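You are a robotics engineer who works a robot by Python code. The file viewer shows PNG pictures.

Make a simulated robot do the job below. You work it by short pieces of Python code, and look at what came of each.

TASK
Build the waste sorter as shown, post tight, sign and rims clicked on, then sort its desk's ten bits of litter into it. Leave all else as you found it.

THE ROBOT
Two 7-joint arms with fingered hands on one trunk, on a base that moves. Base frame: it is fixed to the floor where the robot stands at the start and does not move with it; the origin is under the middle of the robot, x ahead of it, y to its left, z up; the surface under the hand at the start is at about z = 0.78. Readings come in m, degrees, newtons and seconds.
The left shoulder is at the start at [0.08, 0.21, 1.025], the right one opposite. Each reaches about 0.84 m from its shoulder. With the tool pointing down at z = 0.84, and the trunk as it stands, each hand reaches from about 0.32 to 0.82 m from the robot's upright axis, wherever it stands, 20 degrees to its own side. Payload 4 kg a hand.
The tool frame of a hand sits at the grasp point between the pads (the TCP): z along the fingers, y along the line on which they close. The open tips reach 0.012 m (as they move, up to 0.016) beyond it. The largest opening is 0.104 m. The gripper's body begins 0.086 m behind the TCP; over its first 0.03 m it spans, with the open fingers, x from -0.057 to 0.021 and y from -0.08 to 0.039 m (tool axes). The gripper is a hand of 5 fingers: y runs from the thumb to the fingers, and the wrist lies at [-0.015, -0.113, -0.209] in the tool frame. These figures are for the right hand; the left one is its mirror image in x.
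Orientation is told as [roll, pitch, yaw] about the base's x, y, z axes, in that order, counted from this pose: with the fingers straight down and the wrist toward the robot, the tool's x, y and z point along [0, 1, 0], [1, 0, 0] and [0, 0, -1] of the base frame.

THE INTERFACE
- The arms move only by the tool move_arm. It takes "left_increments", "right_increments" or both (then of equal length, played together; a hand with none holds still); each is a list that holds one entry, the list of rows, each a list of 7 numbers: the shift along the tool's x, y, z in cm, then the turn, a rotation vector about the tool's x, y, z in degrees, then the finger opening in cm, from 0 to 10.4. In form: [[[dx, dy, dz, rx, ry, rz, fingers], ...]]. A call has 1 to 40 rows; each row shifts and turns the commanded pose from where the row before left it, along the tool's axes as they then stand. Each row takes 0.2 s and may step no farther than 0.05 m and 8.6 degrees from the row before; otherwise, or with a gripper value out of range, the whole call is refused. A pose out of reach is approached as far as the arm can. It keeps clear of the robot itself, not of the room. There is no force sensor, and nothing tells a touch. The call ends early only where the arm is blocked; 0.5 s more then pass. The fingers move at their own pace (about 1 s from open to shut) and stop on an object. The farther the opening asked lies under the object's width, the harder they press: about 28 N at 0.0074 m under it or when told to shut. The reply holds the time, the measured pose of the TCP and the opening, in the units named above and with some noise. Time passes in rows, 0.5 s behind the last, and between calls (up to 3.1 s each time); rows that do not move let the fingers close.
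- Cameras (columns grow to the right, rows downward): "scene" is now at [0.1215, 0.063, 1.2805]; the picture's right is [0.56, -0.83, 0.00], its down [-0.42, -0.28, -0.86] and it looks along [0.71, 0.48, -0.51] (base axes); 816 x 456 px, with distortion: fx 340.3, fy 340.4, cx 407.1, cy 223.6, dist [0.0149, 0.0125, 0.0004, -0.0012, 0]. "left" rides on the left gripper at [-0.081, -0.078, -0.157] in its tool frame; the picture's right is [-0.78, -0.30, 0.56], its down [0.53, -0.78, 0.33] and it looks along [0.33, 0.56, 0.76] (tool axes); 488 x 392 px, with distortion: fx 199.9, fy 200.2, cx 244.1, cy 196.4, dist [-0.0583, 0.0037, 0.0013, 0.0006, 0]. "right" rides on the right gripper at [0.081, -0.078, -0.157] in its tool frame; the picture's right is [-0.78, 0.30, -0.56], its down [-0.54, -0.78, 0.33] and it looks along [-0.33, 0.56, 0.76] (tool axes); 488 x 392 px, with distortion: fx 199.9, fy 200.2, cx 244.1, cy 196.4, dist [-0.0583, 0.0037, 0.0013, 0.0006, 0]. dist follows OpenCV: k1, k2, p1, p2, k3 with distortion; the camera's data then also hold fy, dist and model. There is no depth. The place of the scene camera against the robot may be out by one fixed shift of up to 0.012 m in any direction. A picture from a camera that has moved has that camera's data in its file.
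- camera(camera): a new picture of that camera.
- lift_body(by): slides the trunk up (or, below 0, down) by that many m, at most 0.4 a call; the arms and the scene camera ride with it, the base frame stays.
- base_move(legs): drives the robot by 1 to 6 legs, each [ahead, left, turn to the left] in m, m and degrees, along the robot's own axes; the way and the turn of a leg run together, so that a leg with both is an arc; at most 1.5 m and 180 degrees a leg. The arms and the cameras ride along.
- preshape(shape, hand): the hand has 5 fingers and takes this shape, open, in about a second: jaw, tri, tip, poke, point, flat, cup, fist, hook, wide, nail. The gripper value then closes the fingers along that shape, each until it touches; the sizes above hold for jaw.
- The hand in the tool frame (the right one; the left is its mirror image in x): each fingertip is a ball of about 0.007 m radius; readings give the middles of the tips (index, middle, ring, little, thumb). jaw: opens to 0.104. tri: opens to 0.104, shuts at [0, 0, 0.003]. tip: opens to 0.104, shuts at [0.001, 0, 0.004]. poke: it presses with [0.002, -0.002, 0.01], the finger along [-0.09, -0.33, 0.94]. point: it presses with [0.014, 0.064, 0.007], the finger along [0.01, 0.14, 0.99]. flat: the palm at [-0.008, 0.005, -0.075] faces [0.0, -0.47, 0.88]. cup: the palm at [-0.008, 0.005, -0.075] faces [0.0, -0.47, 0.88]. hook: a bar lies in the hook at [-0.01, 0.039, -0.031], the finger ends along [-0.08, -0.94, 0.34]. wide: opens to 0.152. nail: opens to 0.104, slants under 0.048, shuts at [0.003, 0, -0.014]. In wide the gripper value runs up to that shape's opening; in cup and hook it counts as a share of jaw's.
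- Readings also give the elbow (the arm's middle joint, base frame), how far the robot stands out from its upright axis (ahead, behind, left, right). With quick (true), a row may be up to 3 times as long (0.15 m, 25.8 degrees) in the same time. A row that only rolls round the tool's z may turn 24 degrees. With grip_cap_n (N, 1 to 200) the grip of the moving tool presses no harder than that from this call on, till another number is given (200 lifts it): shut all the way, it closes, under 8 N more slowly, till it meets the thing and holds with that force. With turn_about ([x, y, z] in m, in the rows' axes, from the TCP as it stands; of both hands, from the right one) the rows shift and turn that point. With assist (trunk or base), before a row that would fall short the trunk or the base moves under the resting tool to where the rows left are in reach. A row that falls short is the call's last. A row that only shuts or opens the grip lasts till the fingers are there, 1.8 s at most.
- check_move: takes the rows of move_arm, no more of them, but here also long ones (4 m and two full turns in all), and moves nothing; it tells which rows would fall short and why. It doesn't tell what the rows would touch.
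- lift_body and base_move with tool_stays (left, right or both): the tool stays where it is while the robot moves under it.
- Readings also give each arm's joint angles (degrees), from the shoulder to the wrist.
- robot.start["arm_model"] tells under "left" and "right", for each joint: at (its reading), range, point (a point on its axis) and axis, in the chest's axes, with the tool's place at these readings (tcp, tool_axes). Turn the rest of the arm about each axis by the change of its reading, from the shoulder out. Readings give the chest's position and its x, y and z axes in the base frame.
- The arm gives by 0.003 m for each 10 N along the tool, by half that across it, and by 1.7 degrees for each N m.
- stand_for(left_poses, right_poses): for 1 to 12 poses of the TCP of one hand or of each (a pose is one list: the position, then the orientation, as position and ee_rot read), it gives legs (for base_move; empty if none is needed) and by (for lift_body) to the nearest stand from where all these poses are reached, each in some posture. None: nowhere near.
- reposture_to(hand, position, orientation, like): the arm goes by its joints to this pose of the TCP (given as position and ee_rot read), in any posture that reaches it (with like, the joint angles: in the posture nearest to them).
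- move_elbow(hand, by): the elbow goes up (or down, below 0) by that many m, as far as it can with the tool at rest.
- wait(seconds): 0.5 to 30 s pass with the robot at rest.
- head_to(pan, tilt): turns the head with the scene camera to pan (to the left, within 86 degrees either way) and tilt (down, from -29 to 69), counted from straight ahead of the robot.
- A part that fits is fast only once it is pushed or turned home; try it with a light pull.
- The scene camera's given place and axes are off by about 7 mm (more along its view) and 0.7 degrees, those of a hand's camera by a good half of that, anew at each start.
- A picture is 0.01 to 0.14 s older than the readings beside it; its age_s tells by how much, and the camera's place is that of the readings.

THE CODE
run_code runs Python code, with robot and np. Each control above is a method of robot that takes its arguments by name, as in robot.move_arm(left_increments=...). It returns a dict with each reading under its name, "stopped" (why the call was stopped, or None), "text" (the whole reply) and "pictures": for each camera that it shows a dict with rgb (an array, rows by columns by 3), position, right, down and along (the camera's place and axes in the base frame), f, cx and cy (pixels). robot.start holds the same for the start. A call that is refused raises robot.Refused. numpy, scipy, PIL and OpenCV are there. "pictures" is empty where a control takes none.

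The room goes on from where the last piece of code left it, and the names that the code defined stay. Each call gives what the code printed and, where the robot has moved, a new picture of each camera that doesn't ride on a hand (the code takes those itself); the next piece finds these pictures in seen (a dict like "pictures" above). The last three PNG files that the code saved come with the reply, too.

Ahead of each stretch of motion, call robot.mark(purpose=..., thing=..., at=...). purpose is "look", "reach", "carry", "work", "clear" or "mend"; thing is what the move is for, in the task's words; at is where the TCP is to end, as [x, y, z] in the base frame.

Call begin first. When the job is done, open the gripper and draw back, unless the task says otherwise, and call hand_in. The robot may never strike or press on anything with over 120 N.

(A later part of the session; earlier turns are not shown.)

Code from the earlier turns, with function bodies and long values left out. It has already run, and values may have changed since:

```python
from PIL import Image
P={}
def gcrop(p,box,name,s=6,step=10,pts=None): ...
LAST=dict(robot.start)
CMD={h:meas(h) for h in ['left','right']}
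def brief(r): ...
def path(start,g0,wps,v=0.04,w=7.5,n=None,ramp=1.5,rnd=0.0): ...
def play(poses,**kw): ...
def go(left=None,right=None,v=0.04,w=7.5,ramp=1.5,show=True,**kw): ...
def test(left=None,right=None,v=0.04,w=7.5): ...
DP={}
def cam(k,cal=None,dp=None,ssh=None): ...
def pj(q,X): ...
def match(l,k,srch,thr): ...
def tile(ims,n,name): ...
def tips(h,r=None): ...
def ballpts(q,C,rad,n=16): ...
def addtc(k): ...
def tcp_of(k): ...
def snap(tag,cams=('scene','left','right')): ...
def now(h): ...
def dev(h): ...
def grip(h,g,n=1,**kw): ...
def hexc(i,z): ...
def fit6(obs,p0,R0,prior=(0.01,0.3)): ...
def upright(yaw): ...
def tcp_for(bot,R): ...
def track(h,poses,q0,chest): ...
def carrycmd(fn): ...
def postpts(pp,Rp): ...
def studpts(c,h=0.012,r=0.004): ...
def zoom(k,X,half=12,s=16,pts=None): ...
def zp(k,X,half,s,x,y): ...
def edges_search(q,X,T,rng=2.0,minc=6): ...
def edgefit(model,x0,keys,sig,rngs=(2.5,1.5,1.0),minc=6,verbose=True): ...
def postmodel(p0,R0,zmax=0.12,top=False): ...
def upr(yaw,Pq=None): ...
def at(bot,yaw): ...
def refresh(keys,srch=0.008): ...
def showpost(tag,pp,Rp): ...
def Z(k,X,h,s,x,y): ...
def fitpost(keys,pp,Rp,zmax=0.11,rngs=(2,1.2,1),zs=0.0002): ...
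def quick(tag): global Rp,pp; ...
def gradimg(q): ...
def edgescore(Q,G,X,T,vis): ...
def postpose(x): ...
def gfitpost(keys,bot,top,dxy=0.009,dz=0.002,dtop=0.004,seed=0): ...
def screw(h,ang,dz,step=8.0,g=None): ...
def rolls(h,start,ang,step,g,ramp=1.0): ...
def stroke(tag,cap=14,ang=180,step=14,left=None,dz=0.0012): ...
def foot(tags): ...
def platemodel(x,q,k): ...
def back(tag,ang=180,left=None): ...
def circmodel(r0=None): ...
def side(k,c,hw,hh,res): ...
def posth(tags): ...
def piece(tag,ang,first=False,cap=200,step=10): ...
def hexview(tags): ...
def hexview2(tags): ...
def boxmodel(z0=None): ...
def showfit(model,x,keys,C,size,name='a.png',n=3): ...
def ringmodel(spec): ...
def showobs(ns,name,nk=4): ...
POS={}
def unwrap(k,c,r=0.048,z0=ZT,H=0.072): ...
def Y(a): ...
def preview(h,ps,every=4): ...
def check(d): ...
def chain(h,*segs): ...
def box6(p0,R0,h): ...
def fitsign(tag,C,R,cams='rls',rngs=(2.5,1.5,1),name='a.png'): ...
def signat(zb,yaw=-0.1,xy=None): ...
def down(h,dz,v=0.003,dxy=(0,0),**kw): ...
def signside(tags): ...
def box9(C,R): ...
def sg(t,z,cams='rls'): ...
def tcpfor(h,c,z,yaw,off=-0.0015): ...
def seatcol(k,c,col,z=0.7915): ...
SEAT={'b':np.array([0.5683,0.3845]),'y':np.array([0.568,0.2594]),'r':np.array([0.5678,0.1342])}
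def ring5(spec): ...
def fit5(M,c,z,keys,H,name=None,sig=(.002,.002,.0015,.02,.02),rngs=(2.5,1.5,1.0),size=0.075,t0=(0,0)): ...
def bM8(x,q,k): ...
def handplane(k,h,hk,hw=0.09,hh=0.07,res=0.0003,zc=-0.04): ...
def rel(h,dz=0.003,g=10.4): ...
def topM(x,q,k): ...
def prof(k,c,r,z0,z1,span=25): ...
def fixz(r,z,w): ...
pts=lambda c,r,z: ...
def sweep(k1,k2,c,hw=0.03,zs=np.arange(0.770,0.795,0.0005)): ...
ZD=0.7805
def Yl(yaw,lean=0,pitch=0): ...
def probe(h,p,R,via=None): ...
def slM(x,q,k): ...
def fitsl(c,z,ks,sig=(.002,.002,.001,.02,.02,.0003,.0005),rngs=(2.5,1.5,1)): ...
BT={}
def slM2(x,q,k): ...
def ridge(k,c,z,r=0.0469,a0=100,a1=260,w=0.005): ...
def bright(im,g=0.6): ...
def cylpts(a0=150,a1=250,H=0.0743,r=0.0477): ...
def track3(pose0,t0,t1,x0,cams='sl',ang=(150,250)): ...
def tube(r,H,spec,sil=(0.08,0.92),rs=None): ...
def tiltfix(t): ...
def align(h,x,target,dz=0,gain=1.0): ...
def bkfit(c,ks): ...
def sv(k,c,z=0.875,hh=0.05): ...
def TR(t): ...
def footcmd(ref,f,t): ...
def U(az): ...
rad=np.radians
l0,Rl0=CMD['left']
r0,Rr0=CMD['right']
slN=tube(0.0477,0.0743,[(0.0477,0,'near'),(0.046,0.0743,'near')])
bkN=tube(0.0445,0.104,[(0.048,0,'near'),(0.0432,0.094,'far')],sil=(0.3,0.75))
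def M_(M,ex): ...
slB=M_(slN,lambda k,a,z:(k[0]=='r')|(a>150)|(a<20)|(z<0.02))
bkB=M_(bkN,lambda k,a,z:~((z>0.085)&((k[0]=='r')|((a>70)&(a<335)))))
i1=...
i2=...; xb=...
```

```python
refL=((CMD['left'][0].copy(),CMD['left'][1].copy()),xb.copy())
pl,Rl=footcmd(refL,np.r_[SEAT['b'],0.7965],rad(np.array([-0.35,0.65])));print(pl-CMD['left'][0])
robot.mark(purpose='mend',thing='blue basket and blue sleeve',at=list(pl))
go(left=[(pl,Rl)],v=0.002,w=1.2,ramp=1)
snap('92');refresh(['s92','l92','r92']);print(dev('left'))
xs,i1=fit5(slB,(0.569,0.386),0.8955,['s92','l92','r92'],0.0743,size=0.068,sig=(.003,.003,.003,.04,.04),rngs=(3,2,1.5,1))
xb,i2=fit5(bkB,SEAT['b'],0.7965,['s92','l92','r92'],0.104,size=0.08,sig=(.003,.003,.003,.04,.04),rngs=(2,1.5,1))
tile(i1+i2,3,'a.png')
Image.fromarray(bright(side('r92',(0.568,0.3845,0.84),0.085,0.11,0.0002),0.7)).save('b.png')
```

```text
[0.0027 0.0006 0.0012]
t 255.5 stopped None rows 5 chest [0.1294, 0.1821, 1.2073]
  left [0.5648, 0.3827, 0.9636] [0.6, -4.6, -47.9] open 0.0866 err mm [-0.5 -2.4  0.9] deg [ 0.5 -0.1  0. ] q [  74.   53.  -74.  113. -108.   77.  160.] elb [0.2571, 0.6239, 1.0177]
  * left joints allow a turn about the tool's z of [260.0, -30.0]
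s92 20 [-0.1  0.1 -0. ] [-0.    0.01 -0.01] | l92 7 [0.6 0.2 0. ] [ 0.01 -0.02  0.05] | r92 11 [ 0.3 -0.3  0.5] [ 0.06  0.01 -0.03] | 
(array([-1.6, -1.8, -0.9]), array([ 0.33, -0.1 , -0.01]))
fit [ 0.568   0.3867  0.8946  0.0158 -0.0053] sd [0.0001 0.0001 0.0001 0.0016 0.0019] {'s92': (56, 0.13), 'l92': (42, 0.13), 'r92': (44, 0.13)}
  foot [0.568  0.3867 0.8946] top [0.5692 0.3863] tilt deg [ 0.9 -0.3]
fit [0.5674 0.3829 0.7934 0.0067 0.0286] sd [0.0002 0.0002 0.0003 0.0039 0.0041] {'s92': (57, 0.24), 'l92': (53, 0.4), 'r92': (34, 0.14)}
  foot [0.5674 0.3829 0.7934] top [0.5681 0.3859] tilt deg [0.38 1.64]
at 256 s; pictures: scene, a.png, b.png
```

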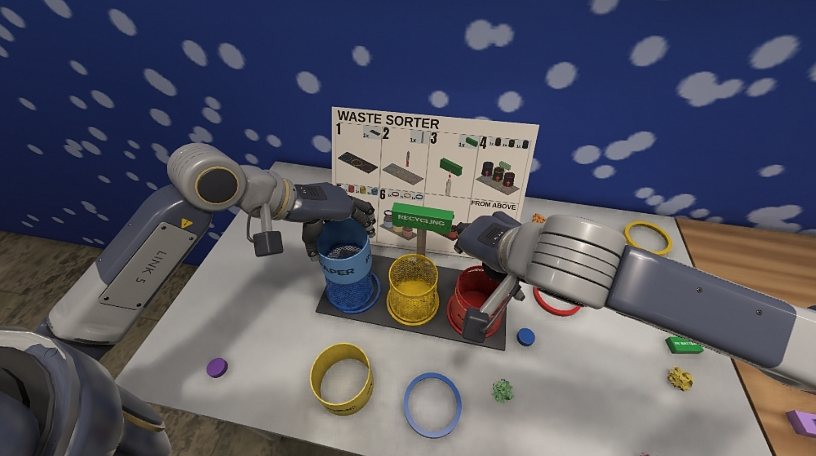

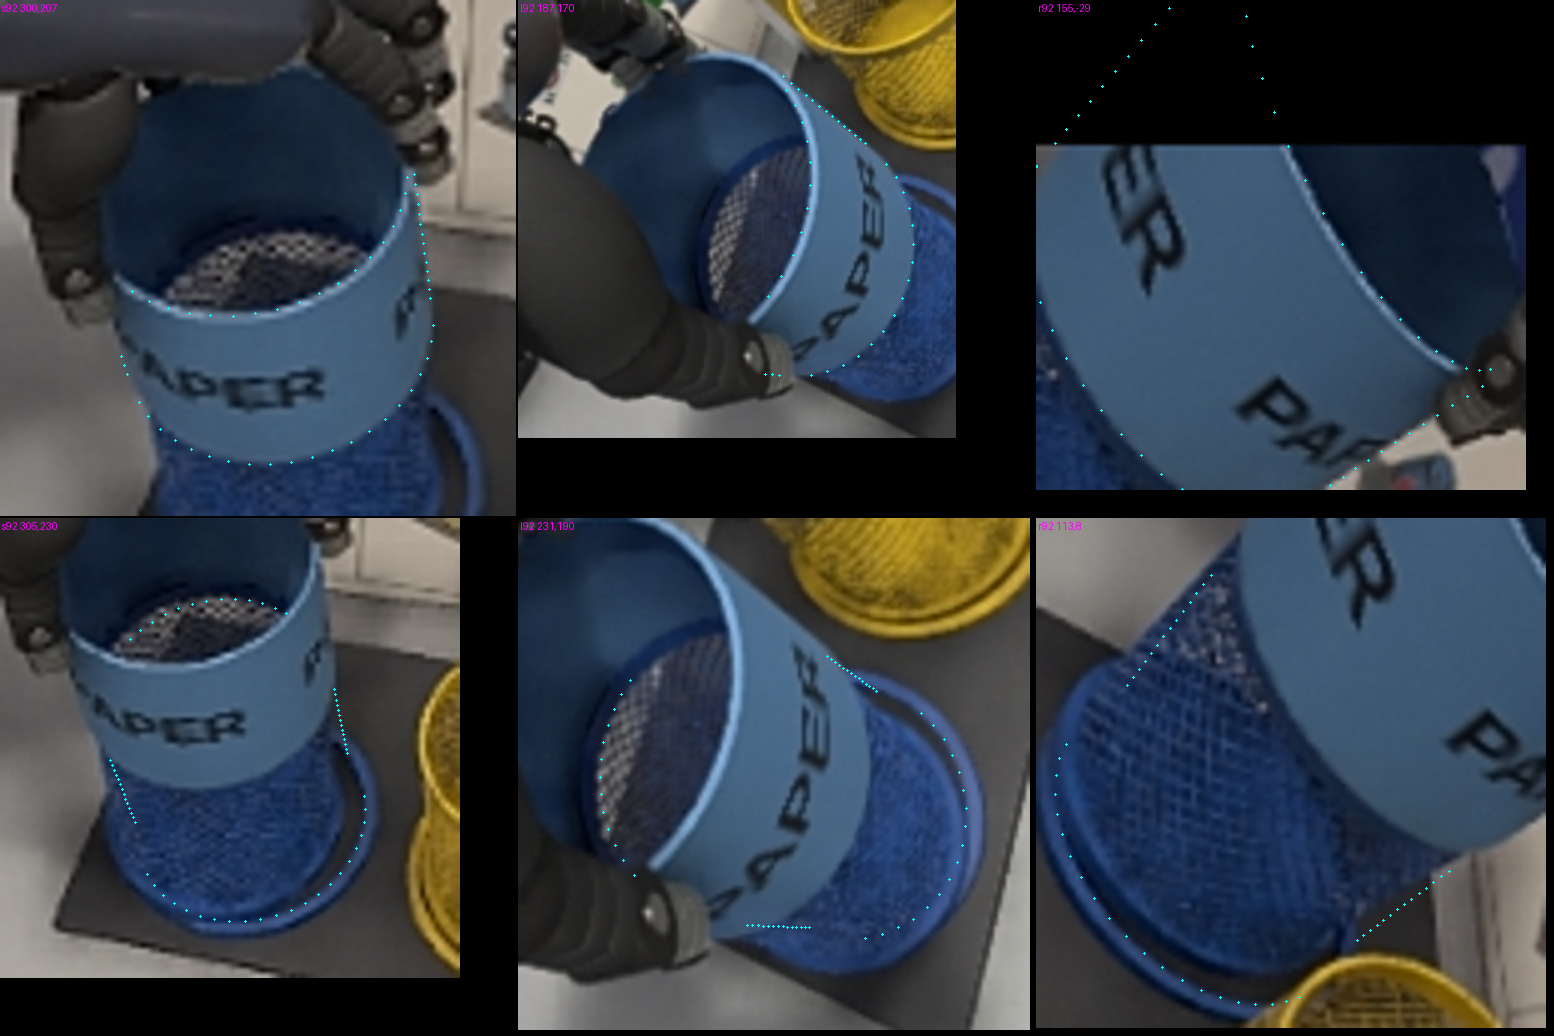

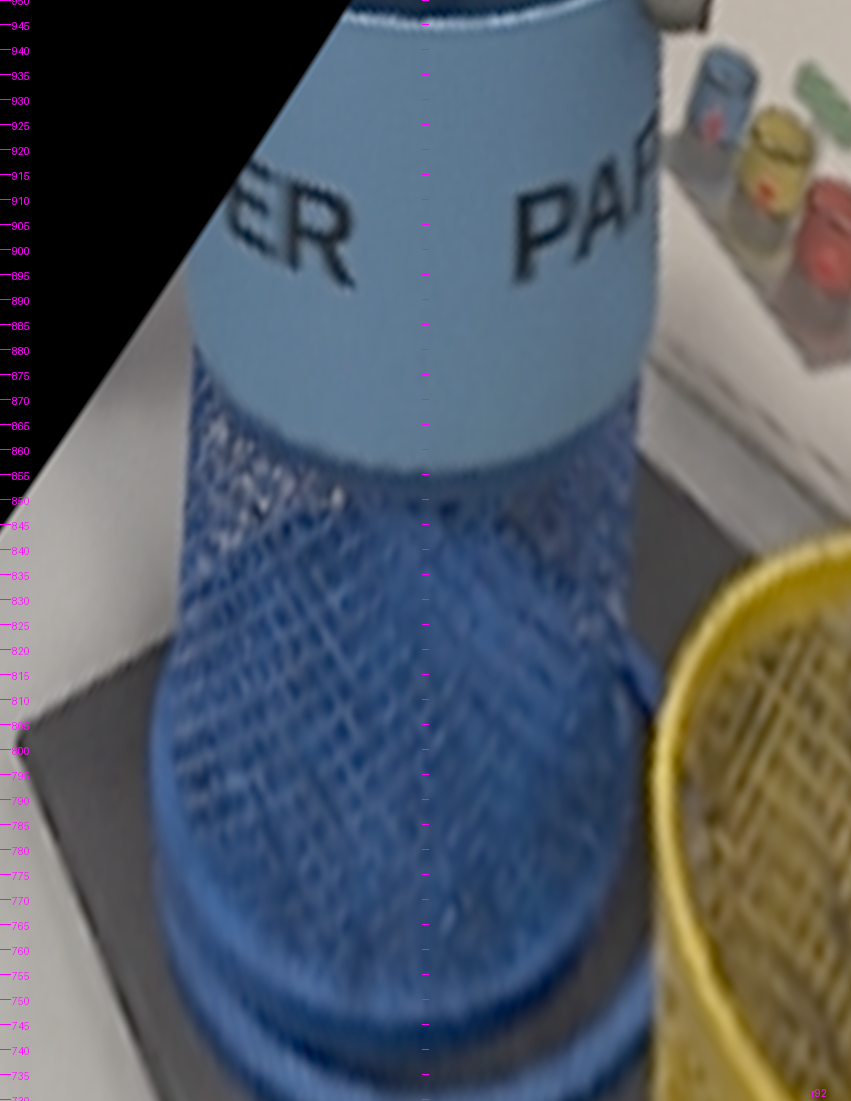

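```python
xb,i2=fit5(bkB,(0.5664,0.3947),0.7956,['s92','l92','r92'],0.104,size=0.08,sig=(.003,.003,.003,.04,.04),rngs=(2,1.5,1),t0=(0.01,-0.07))
tile(i2,3,'a.png')
for az in range(0,360,45):
    u=U(az);print(az,'engaged mm',round(1000*((xb[2]+0.104-0.045*u@xb[3:])-(xs[2]-0.047*u@xs[3:])),1),'flange z',round(xb[2]-0.048*u@xb[3:],4))
```

```text
fit [ 0.5665  0.3947  0.7943  0.0113 -0.0891] sd [0.0002 0.0002 0.0003 0.003  0.0036] {'s92': (60, 0.21), 'l92': (53, 0.23), 'r92': (46, 0.14)}
  foot [0.5665 0.3947 0.7943] top [0.5677 0.3854] tilt deg [ 0.65 -5.1 ]
0 engaged mm 4.0 flange z 0.7938
45 engaged mm 6.6 flange z 0.797
90 engaged mm 7.5 flange z 0.7986
135 engaged mm 6.3 flange z 0.7977
180 engaged mm 3.5 flange z 0.7949
225 engaged mm 0.9 flange z 0.7917
270 engaged mm -0.0 flange z 0.79
315 engaged mm 1.3 flange z 0.7909
at 256 s; pictures: a.png
```

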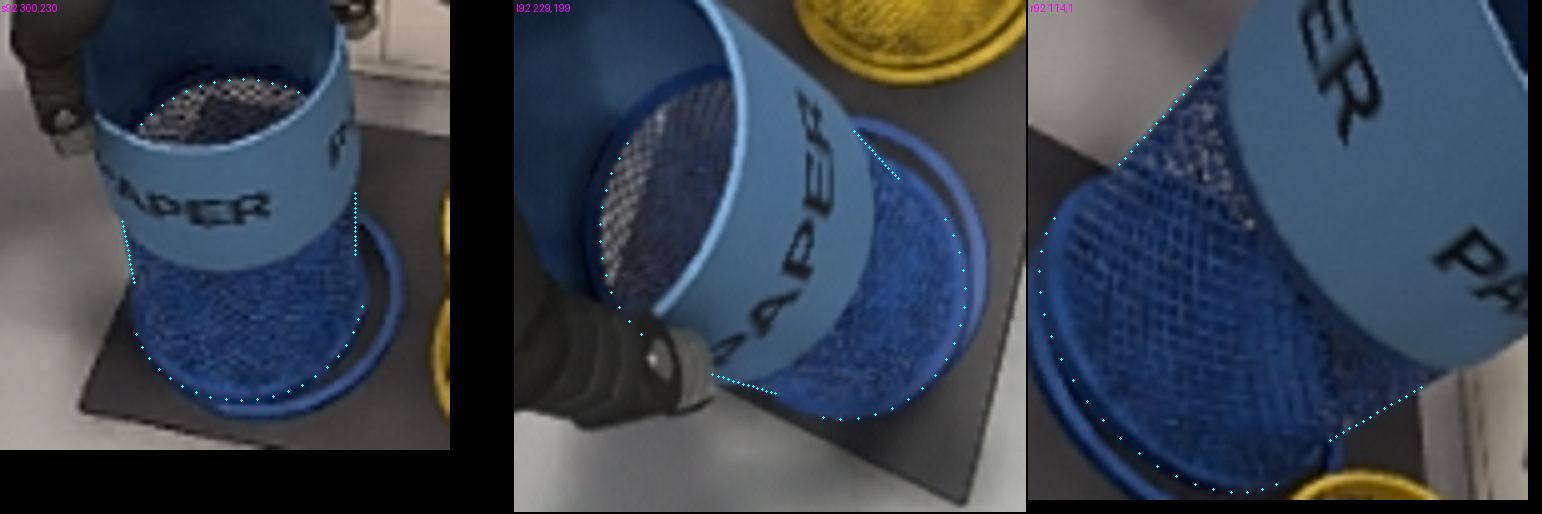

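```python
refL=((CMD['left'][0].copy(),CMD['left'][1].copy()),xs.copy())
Ls=[((0.568,0.3872,0.8935),(0.5,-1.5)),((0.5678,0.3885,0.8925),(0.4,-2.7)),((0.5674,0.3903,0.8905),(0.4,-2.8)),((0.5671,0.3915,0.886),(0.3,-2.3)),((0.5669,0.3928,0.879),(0.2,-1.6)),((0.5667,0.3937,0.872),(0.1,-1.0))]
L_=[footcmd(refL,f,rad(np.array(t)))+(0.0,) for f,t in Ls]
robot.mark(purpose='mend',thing='blue basket and blue sleeve',at=list(L_[-1][0]))
r=play({'left':L_});print(r['t'],r['left_position'])
snap('93');refresh(['s93','l93','r93']);print(dev('left'))
xs,i1=fit5(slB,(0.5667,0.3937),0.873,['s93','l93','r93'],0.0743,size=0.068,sig=(.003,.003,.003,.04,.04),rngs=(3,2,1.5,1),t0=(0,-0.017))
xb,i2=fit5(bkB,xb[:2],0.794,['s93','l93','r93'],0.104,size=0.08,sig=(.003,.003,.003,.04,.04),rngs=(2,1.5,1),t0=(0,-0.017))
tile(i1+i2,3,'a.png')
Image.fromarray(bright(side('r93',(0.568,0.3845,0.84),0.085,0.11,0.0003),0.7)).save('b.png')
```

```text
257.1 [0.561, 0.3895, 0.941]
s93 21 [-0.1  0.1 -0. ] [-0.  0. -0.] | l93 6 [0.5 0.6 0.4] [ 0.02 -0.04  0.08] | r93 11 [ 0.3 -0.3  0.4] [ 0.05 -0.   -0.03] | 
(array([-1.9, -2.5, -0.5]), array([ 0.2 ,  0.25, -0.  ]))
fit [ 0.5662  0.3933  0.8727  0.0045 -0.0145] sd [0.0001 0.0001 0.0001 0.0015 0.0019] {'s93': (56, 0.24), 'l93': (43, 0.13), 'r93': (49, 0.15)}
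  foot [0.5662 0.3933 0.8727] top [0.5666 0.3923] tilt deg [ 0.26 -0.83]
fit [ 0.5667  0.3952  0.7946 -0.0233 -0.0576] sd [0.0002 0.0002 0.0004 0.0035 0.0036] {'s93': (47, 0.41), 'l93': (42, 0.19), 'r93': (46, 0.14)}
  foot [0.5667 0.3952 0.7946] top [0.5643 0.3892] tilt deg [-1.34 -3.3 ]
at 257 s; pictures: scene, a.png, b.png
```

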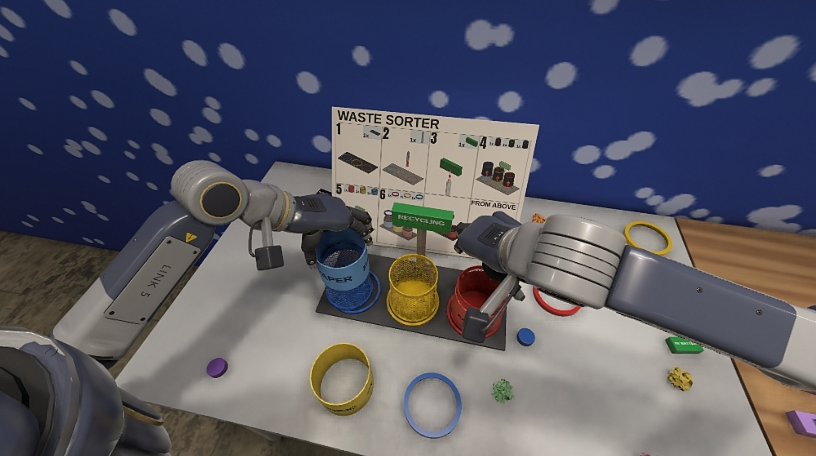

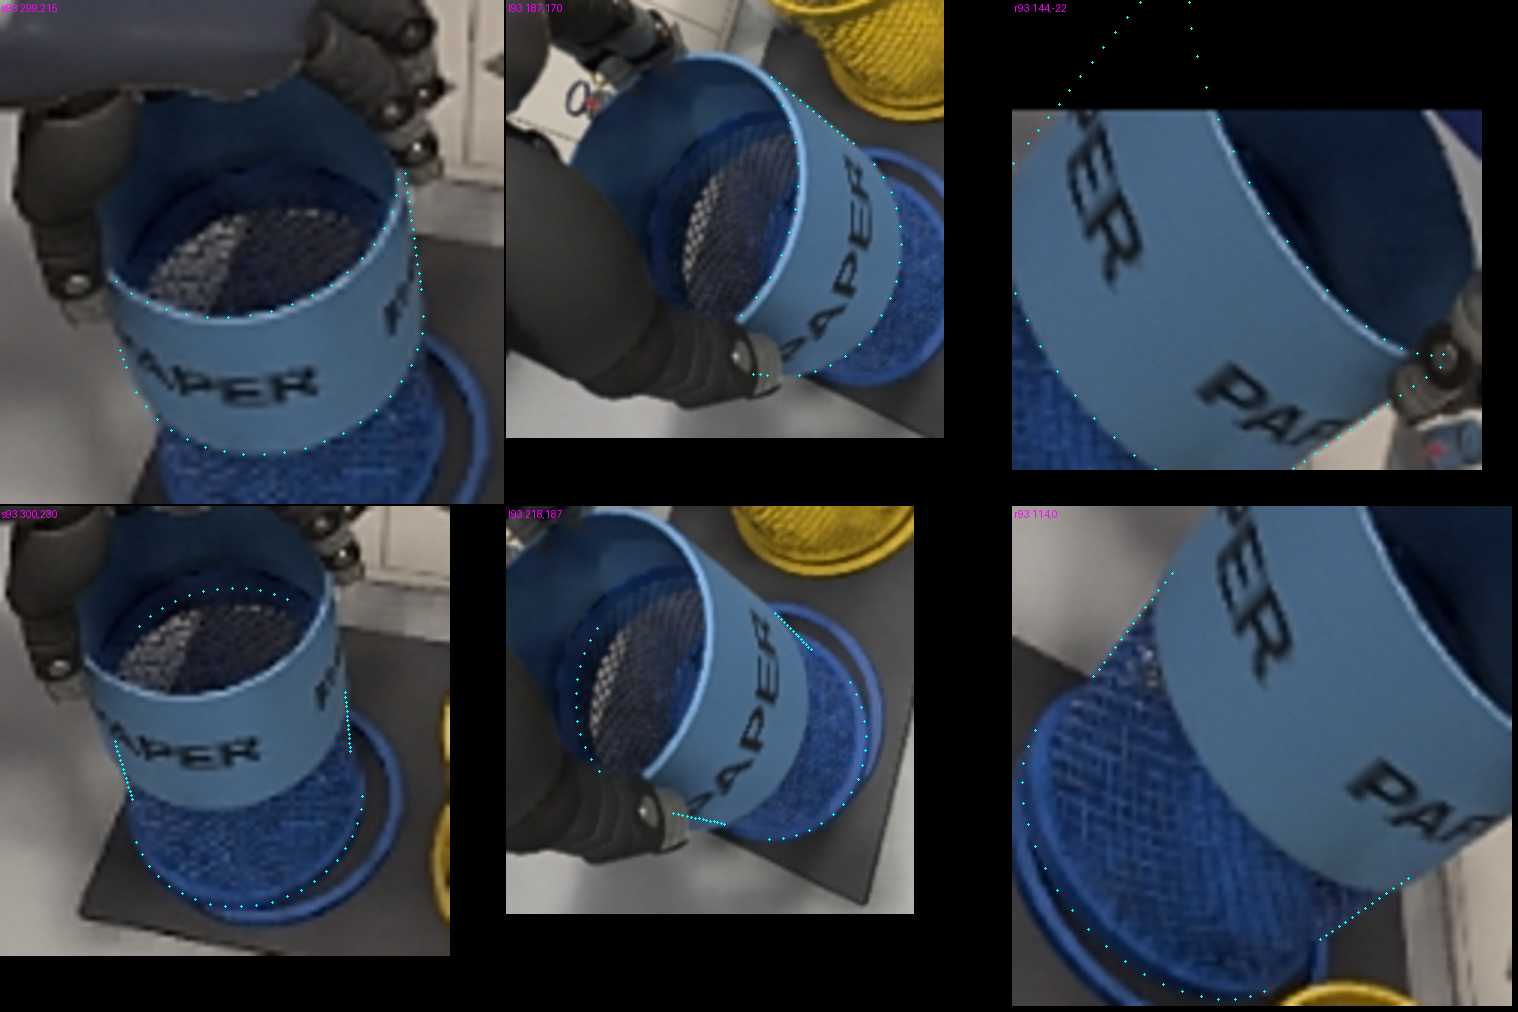

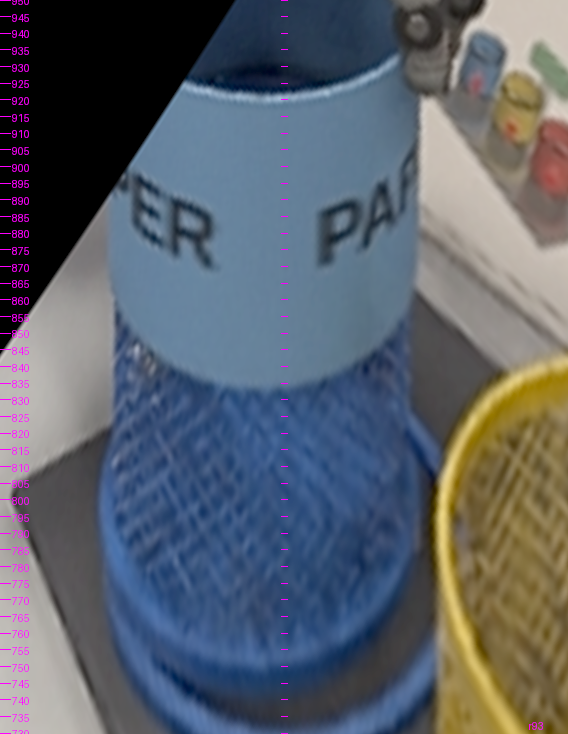

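```python
refL=((CMD['left'][0].copy(),CMD['left'][1].copy()),xs.copy())
Ls=[((0.5665,0.3938,0.863),(0.1,-0.6)),((0.5666,0.394,0.848),(0,-0.4)),((0.5666,0.3941,0.833),(0,-0.3)),((0.5667,0.3932,0.824),(0,0)),((0.5671,0.3905,0.822),(0,0)),((0.5676,0.3875,0.821),(0,0)),((0.568,0.385,0.820),(0,0.2)),((0.5683,0.383,0.819),(0,0.3)),((0.5683,0.383,0.818),(0,0.3))]
L_=[footcmd(refL,f,rad(np.array(t)))+(0.0,) for f,t in Ls]
robot.mark(purpose='mend',thing='blue basket and blue sleeve',at=list(L_[-1][0]))
if check({'left':L_}):
  r=play({'left':L_});print(r['t'],r['left_position'])
  snap('94');refresh(['s94','l94','r94']);print(dev('left'))
  xs,i1=fit5(slB,(0.5683,0.383),0.818,['s94','l94','r94'],0.0743,size=0.068,sig=(.003,.003,.003,.04,.04),rngs=(2,1.5,1))
  tile([bright(zoom(k,np.array([0.566,0.388,0.83]),h,s),0.7) for k,h,s in [('s94',46,6),('l94',70,4)]]+[bright(side('r94',(0.568,0.3845,0.83),0.085,0.085,0.0003),0.7)],3,'a.png')
  prof('r94',SEAT['b'],0.048,0.778,0.806);prof('s94',SEAT['b'],0.048,0.778,0.806)
```

```text
9 every row is in reach
259.2 [0.564, 0.381, 0.8845]
s94 21 [-0.1  0.1 -0. ] [-0.  0. -0.] | l94 7 [-0.1 -0.5 -0.5] [ 0.04  0.04 -0.05] | r94 10 [ 0.3 -0.3  0.4] [ 0.04 -0.01 -0.03] | 
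(array([-0.6, -1. , -0. ]), array([ 0.09, -0.38,  0.05]))
fit [ 0.57    0.3831  0.817  -0.0128  0.0099] sd [0.0001 0.0001 0.0002 0.0015 0.0018] {'s94': (57, 0.13), 'l94': (42, 0.14), 'r94': (61, 0.25)}
  foot [0.57   0.3831 0.817 ] top [0.5691 0.3839] tilt deg [-0.73  0.57]
r94 az -126 el 53 [(0.78, -7.099999904632568), (0.7858, 14.0), (0.7924, -13.800000190734863), (0.7964, 10.899999618530273), (0.8014, -5.0)]
s94 az -150 el 63 [(0.782, 10.600000381469727), (0.7906, -11.600000381469727), (0.7974, 8.800000190734863), (0.8044, -4.199999809265137)]
at 259 s; pictures: scene, a.png
```

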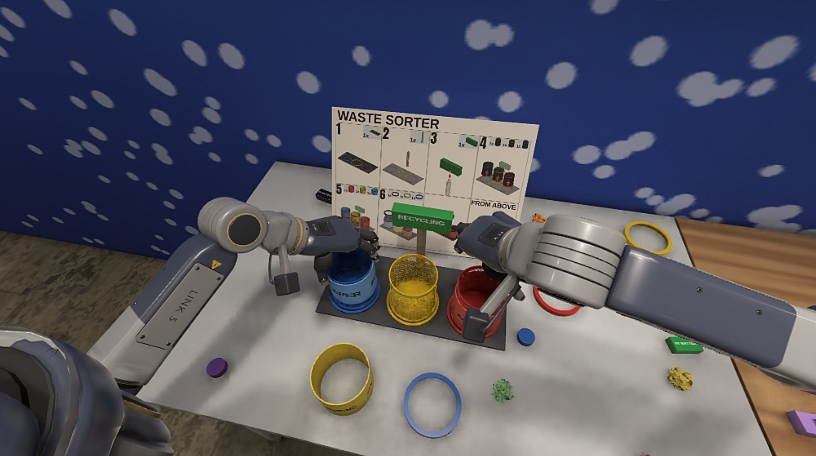

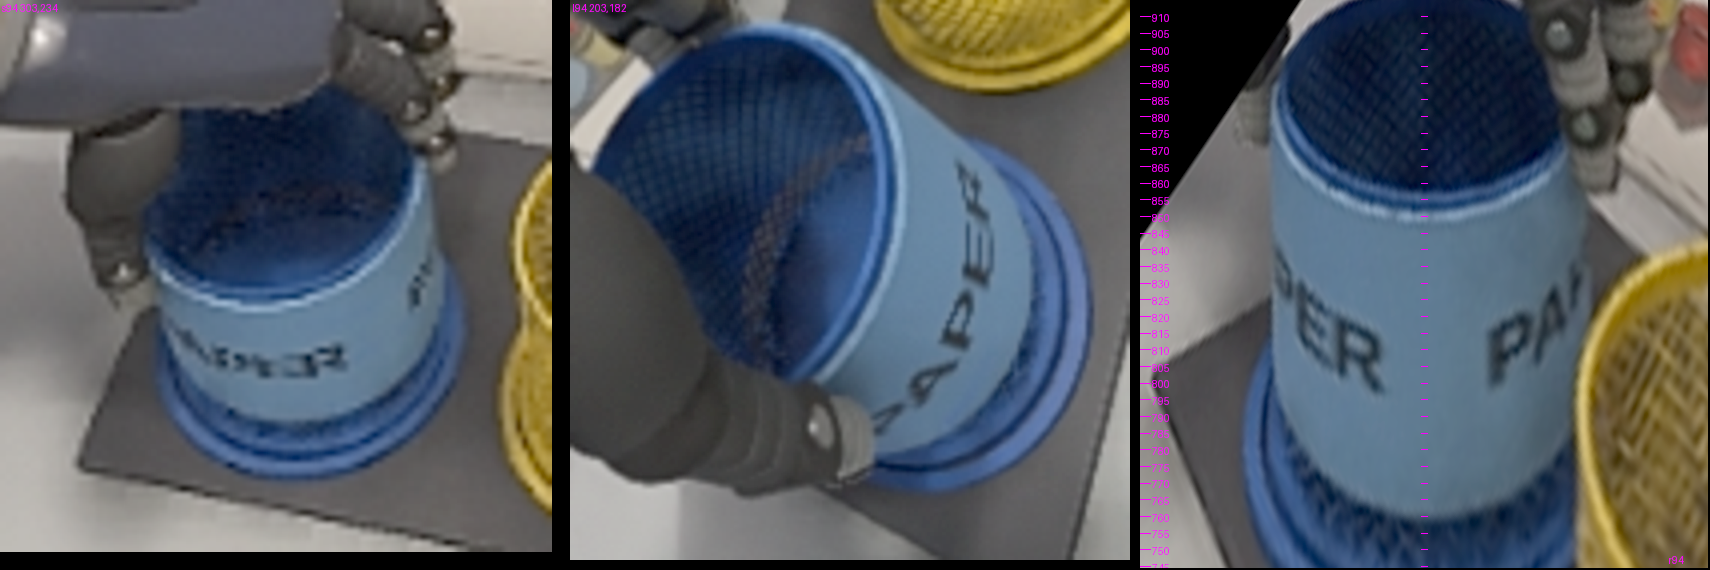

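```python
l0,Rl0=CMD['left'];r0,Rr0=CMD['right'];l1=l0+[-0.001,0.0008,-0.007]
pl=np.r_[POS['ysl']+[0.001,0.002],0.877];pr=np.r_[POS['rrim']+[0.0005,0.0005],0.811]
L0=[(l0+[-0.001,0.0008,-0.004],Rl0,0.0),(l1,Rl0,0.0),(l1,Rl0,10.4)]
L_=chain('left',L0,([(l1+[0,0,0.05],None),(np.array([0.49,0.365,0.93]),Y(-68)),(pl+[0.012,0.003,0.025],Y(-88)),(pl,Y(-90))],dict(n=14,ramp=2)))[3:]
R_=path(CMD['right'],10.4,[(np.array([0.62,0.01,0.925]),Yl(66,7)),(pr+[-0.003,0.003,0.03],Y(75)),(pr,Y(75))],n=14,ramp=2)
if check({'left':L0+L_,'right':[R_[0]]*3+R_}):
    preview('left',L_,6)
    robot.mark(purpose='clear',thing='blue sleeve',at=list(l1))
    play({'left':L0})
    robot.mark(purpose='reach',thing='yellow sleeve and red rim',at=list(pl))
    r=play({'left':L_,'right':R_});brief(r)
    snap('95');refresh(['s95','l95','r95']);print(dev('left'),dev('right'))
    tile([P['l95']['rgb'],P['r95']['rgb']],2,'a.png')
for t,x0,c in [('84',(0.5702,0.386,0.9005,0,0),'sl'),('87',(0.5664,0.3874,0.8993,0.06,-0.016),'sl'),('88',(0.569,0.3875,0.897,0,-0.035),'sl'),('92',(0.568,0.3867,0.8946,0.016,0),'sl')]:
    x=edgefit(slB,x0,[a+t for a in c],(.003,.003,.003,.04,.04),rngs=(2,1.5,1),verbose=False);print(t,x[:3].round(4),np.degrees(x[3:]).round(2))
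```

```text
17 every row is in reach
  l [0.564 0.383 0.885] [  82.   42.  -86.  108. -115.   69.  148.] 0.0 elb [0.22 0.59 0.98] wr [0.48 0.49 1.08]
  l [0.501 0.368 0.93 ] [  79.   50.  -82.  116. -102.   82.  144.] 0.0 elb [0.23 0.62 1.01] wr [0.47 0.48 1.14]
  l [0.39  0.344 0.883] [  98.   46. -105.  126. -102.   86.  121.] 0.0 elb [0.16 0.6  1.  ] wr [0.4  0.46 1.09]
  l [0.388 0.343 0.877] [  99.   46. -107.  125. -103.   85.  120.] 0.0 elb [0.15 0.6  1.  ] wr [0.4  0.46 1.09]
t 264.4 stopped None | base [0.122, 0.1818, -0.4] chest z 1.2041
  left [0.3865, 0.3401, 0.8765] [0.0, 0.3, -89.8] open 0.1032 tri q [98.7, 46.3, -107.6, 126.8, -103.5, 84.3, 121.9] elb [0.1549, 0.6099, 1.0013]
  right [0.6478, -0.0335, 0.8122] [0.1, 0.2, 75.0] open 0.1022 tri q [51.8, 59.2, -84.3, 66.9, 93.9, -66.5, -69.1] elb [0.349, -0.2425, 1.0518]
  * left joints allow a turn about the tool's z of [260.0, -40.0]
  * right joints allow a turn about the tool's z of [170.0, -110.0]
s95 24 [-0.1  0.1 -0.1] [-0.    0.   -0.01] | l95 few 2
r95 9 [ 0.3  0.4 -0.7] [-0.04  0.03  0.02] | 
(array([-2.8, -2.5, -0.5]), array([ 0.34, -0.13,  0.03])) (array([-2.1, -1.4,  2.8]), array([-0.01,  0.13, -0.1 ]))
84 [0.57   0.3856 0.9011] [0.97 1.34]
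87 [0.5664 0.3873 0.8995] [ 3.41 -0.93]
88 [0.5692 0.3871 0.8979] [-0.31 -1.71]
92 [0.568  0.3865 0.895 ] [ 0.78 -0.  ]
at 264 s; pictures: scene, a.png
```

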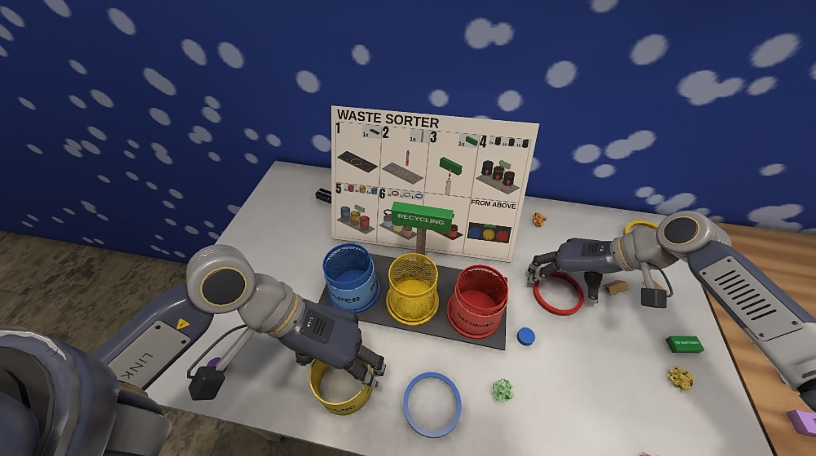

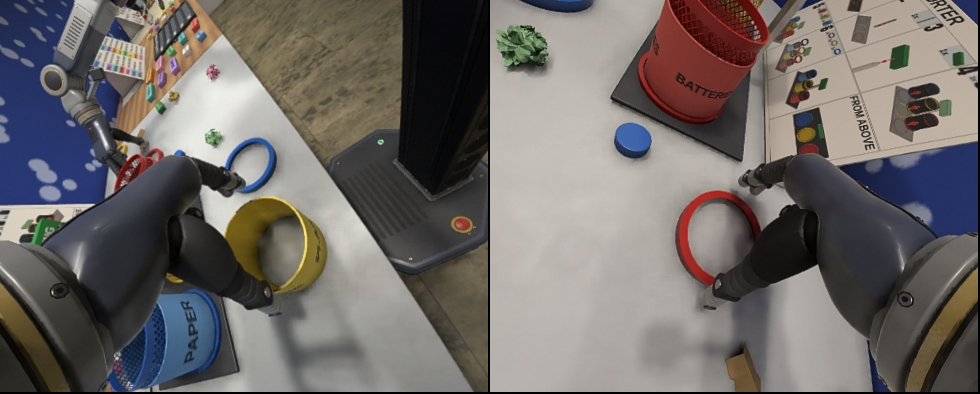

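```python
def rimM(x,q,k): return ring5([(x[5],x[6],'far'),(x[5],0,'near'),(x[7],x[6],'near')])(x[:5],q,k)
x=edgefit(rimM,np.r_[POS['rrim'],ZD,0,0,0.049,0.012,0.041],['s94','s84','r95','r91','r86'],(.002,.002,.0005,.002,.002,.0005,.001,.001));xrim=x
ims=[]
for k in ['s94','r95','r91']:
    q=cam(k);X,T,V=rimM(x,q,k);C=np.r_[x[:2],0.787];d=np.linalg.norm(C-q['position']);half=int(.055/d*q['f']*1.1)+3;ims.append(zoom(k,C,half,max(1,int(260/half)),X[V]))
xs,i1=fit5(slN,POS['ysl'],ZD,['s94','l95','l94'],0.0743,size=0.068,sig=(.002,.002,.0005,.002,.002))
tile(ims+i1,3,'a.png')
print(tcp_of('l95')[0],CMD['left'][0],tcp_of('r95')[0]+DP['r95'][:3],CMD['right'][0]);print(LAST['left_fingertips'],LAST['right_fingertips'])
for k in ['r95']: edgefit(rimM,xrim,[k],(.002,.002,.0001,.0001,.0001,.0001,.0001,.0001))
for k in ['l95']: edgefit(slN,xs,[k],(.002,.002,.0001,.0001,.0001))
```

```text
fit [ 0.65   -0.0346  0.7802  0.0015 -0.0009  0.0489  0.0114  0.0415] sd [0.0001 0.0001 0.0002 0.0017 0.0015 0.0001 0.0003 0.0001] {'s94': (52, 0.13), 's84': (70, 0.01), 'r95': (49, 0.12), 'r91': (67, 0.12), 'r86': (69, 0.12)}
fit [ 0.3879  0.3434  0.7793 -0.0003  0.0008] sd [0.0001 0.0001 0.0002 0.0011 0.0013] {'s94': (61, 0.21), 'l95': (58, 0.2), 'l94': (32, 0.21)}
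  foot [0.3879 0.3434 0.7793] top [0.3878 0.3435] tilt deg [-0.02  0.05]
[0.3857 0.3407 0.8765] [0.3885 0.3432 0.877 ] [ 0.6481 -0.0338  0.8131] [ 0.6499 -0.0328  0.811 ]
[[-0.0088, 0.0569, 0.0028], [0.0084, 0.0592, 0.0043], [0.0249, -0.007, -0.0561], [0.0367, -0.0091, -0.0617], [-0.0005, -0.06, 0.0021]] [[0.0091, 0.0582, 0.0036], [-0.0082, 0.0591, 0.0038], [-0.0249, -0.0068, -0.0557], [-0.0357, -0.008, -0.0625], [0.0, -0.06, 0.0012]]
fit [ 0.6499 -0.0347  0.7802  0.0015 -0.0009  0.049   0.0115  0.0415] sd [0.0001 0.0001 0.0001 0.0001 0.0001 0.0001 0.0001 0.0001] {'r95': (48, 0.01)}
fit [ 0.3877  0.3435  0.7793 -0.0003  0.0008] sd [0.0001 0.0001 0.0001 0.0001 0.0001] {'l95': (58, 0.13)}
at 264 s; pictures: a.png
```

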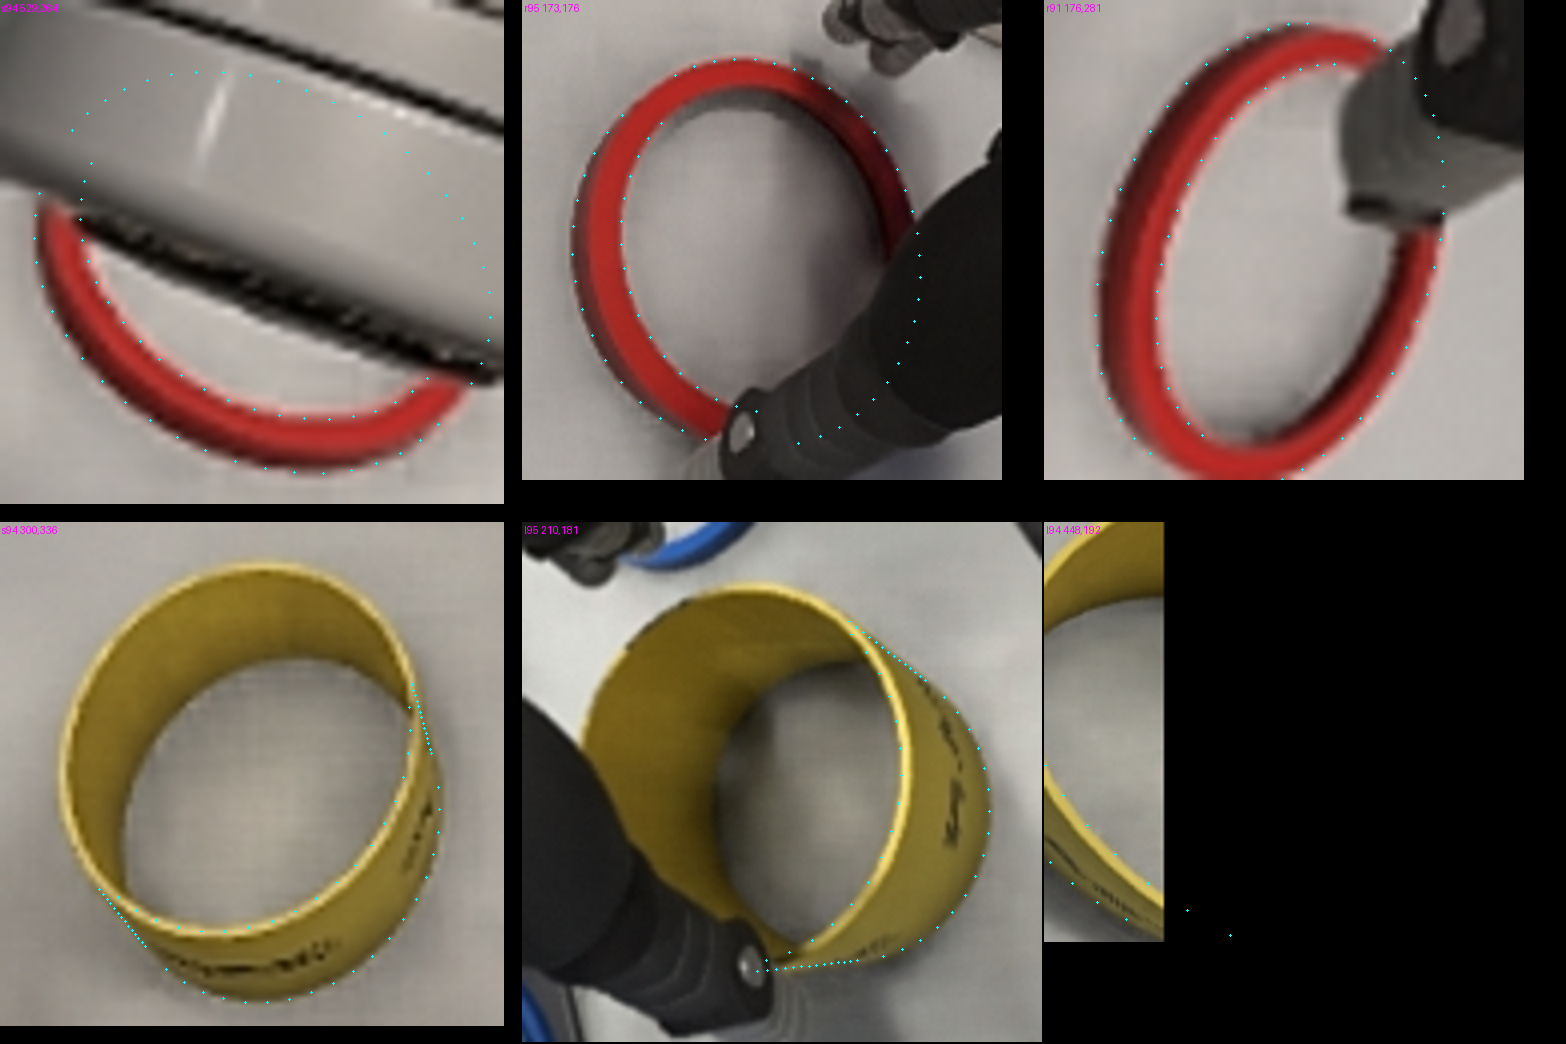

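```python
pl=CMD['left'][0]+[0.0018,0.0029,-0.0255];pr=CMD['right'][0]+[0.002,-0.0009,-0.0208]
robot.mark(purpose='reach',thing='yellow sleeve and red rim',at=list(pl))
L_=chain('left',([(CMD['left'][0]+[0.0018,0.0029,-0.008],None),(pl,None)],dict(n=5)));R_=chain('right',([(CMD['right'][0]+[0.002,-0.0009,-0.007],Yl(75,0,0.8)),(pr,None)],dict(n=5)))
r=play({'left':L_,'right':R_});print(r['left_position'],r['right_position'],dev('left'),dev('right'))
snap('96',('right',));refresh(['r96']);x=edgefit(rimM,xrim,['r96'],(.002,.002,.0001,.0001,.0001,.0001,.0001,.0001));p,R=tcp_of('r96');print('rim in tool',R.T@(np.r_[x[:2],0.7918]-p-DP['r96'][:3]))
if dev('right')[0][2]<6:
    r=play({'left':chain('left',0.0),'right':chain('right',0.0)},grip_cap_n=16);brief(r);print(r['left_fingertips'],r['right_fingertips'])
snap('97');refresh(['s97','r97']);print(dev('left'),dev('right'))
tile([P['l97']['rgb'],P['r97']['rgb']],2,'a.png');gcrop(P['r97'],(160,150,300,320),'b.png',5)
```

```text
[0.3891, 0.3426, 0.85] [0.6495, -0.0346, 0.7913] (array([-2.7, -2.4, -0.2]), array([0.32, 0.01, 0.14])) (array([-2.1, -2. ,  0.2]), array([-0.25,  0.03, -0.06]))
r96 6 [0.6 0.7 0.7] [ 0.07 -0.02 -0.04] | 
fit [ 0.65   -0.0347  0.7802  0.0015 -0.0009  0.049   0.0115  0.0415] sd [0.0001 0.0001 0.0001 0.0001 0.0001 0.0001 0.0001 0.0001] {'r96': (45, 0.11)}
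rim in tool [ 0.0004  0.0001 -0.0007]
t 266.6 stopped None | base [0.122, 0.1818, -0.4] chest z 1.2064
  left [0.3892, 0.3426, 0.8501] [0.1, 0.4, -89.9] open 0.0934 tri q [96.5, 53.7, -114.4, 123.1, -101.6, 72.5, 119.8] elb [0.1611, 0.6365, 1.034]
  right [0.6494, -0.0346, 0.7917] [-0.1, -0.5, 74.9] open 0.0947 tri q [50.9, 57.1, -84.4, 63.4, 94.1, -64.9, -72.8] elb [0.3473, -0.2381, 1.0416]
  * left joints allow a turn about the tool's z of [250.0, -40.0]
  * right joints allow a turn about the tool's z of [240.0, -100.0]
[[-0.0094, 0.055, 0.0043], [0.0081, 0.0517, 0.0034], [0.0249, -0.007, -0.0561], [0.0367, -0.0091, -0.0617], [0.0001, -0.0556, 0.0033]] [[0.0093, 0.0539, 0.0044], [-0.0087, 0.0537, 0.0038], [-0.0249, -0.0068, -0.0557], [-0.0362, -0.008, -0.0628], [0.0001, -0.0552, 0.0022]]
s97 24 [-0.   0.2 -0.1] [-0.01 -0.   -0.  ] | r97 6 [0.5 0.7 0.7] [ 0.07 -0.02 -0.03] | 
(array([-2.6, -2.3,  0.1]), array([ 0.28, -0.07,  0.19])) (array([-2.1, -1.9,  0.5]), array([-0.33,  0.02, -0.05]))
at 267 s; pictures: scene, a.png, b.png
```

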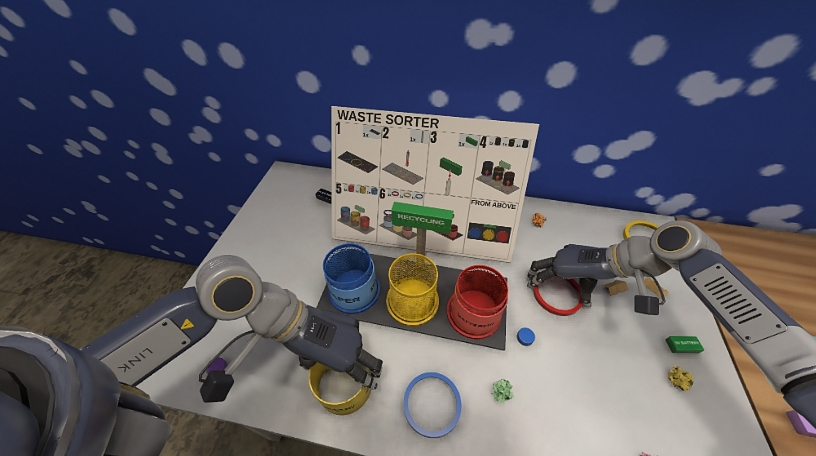

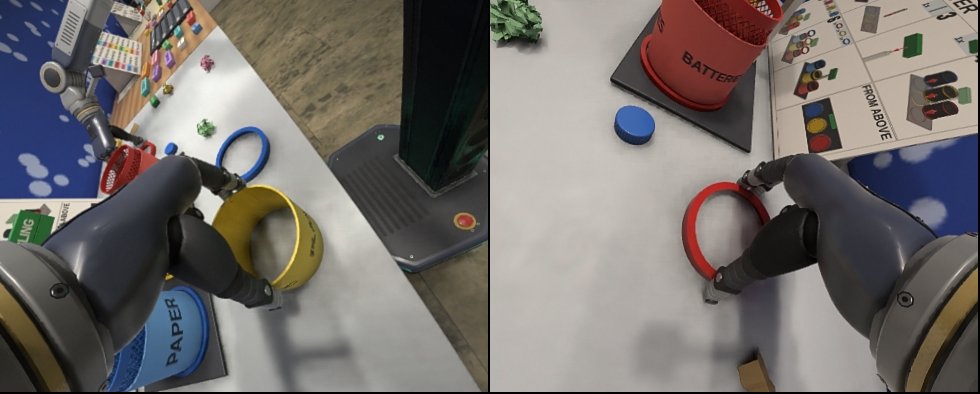

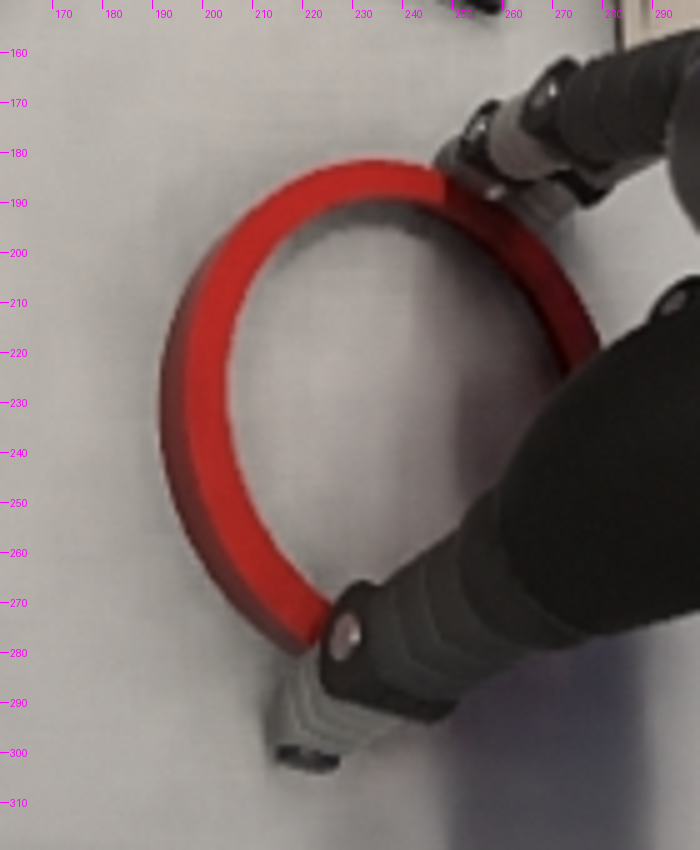

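```python
def vcam(h,p,R):
    k=h[0]+'97';p0,R0=tcp_of(k);q=dict(cam(k));Rr=R@R0.T;q['position']=p+Rr@(q['position']-p0);q['R']=Rr@q['R'];q['right'],q['down'],q['along']=q['R'].T;return q
x=edgefit(topM,np.r_[SEAT['y'],0.8928,0.0447],['s95','s97','r91','l91','r94','l94'],[.001,.001,.0005,.0003]);BT['y']=x[:2]
for p,yw in [((0.62,0.0,0.91),75),((0.62,0.0,0.91),60),((0.60,0.02,0.92),70)]:
    print(p,yw,pj(vcam('right',np.array(p),Y(yw)),np.array([[0.52,0.259,0.89],[0.616,0.259,0.89],[0.568,0.21,0.97],[0.568,0.21,0.89]])).round())
l0,Rl0=CMD['left'];r0,Rr0=CMD['right']
pl=np.r_[BT['y']+[0.002,0.002],l0[2]+0.1175]
WL=[(l0+[0.002,-0.001,0.04],None),(np.array([0.455,0.30,l0[2]+0.125]),None),(pl+[-0.02,0.006,0.014],None),(pl,None)]
WR=[(r0+[0,0,0.03],None),(np.array([0.615,0.005,0.912]),None)]
print(test(left=WL,right=WR,v=0.028))
for a in path(CMD['left'],0,WL,v=0.028): print(np.round(a[0],3),round(min(np.linalg.norm(a[0][:2]-SEAT[n]) for n in 'by')-0.0925,3),round(a[0][2]-l0[2]+ZD,3))
```

```text
fit [0.5678 0.2591 0.8935 0.0439] sd [0.0001 0.0001 0.0001 0.    ] {'s95': (65, 0.34), 's97': (68, 0.34), 'r91': (65, 0.27), 'l91': (65, 0.23), 'r94': (68, 0.31), 'l94': (65, 0.25)}
(0.62, 0.0, 0.91) 75 [[195.  38.]
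 [250.  77.]
 [254.  24.]
 [219.  78.]]
(0.62, 0.0, 0.91) 60 [[141.  20.]
 [212.  54.]
 [208.  -3.]
 [180.  64.]]
(0.6, 0.02, 0.92) 70 [[188.  54.]
 [245.  88.]
 [249.  44.]
 [216.  95.]]
12 every row is in reach
every row is in reach
[0.39  0.346 0.86 ] 0.09 0.789
[0.392 0.345 0.887] 0.088 0.816
[0.398 0.341 0.913] 0.084 0.842
[0.409 0.332 0.936] 0.076 0.865
[0.423 0.321 0.955] 0.065 0.884
[0.441 0.308 0.971] 0.043 0.9
[0.464 0.296 0.978] 0.018 0.907
[0.489 0.286 0.98 ] -0.009 0.909
[0.514 0.278 0.982] -0.036 0.911
[0.54  0.27  0.983] -0.063 0.912
[0.563 0.263 0.975] -0.087 0.904
[0.57  0.261 0.969] -0.09 0.898
at 267 s; pictures: scene
```

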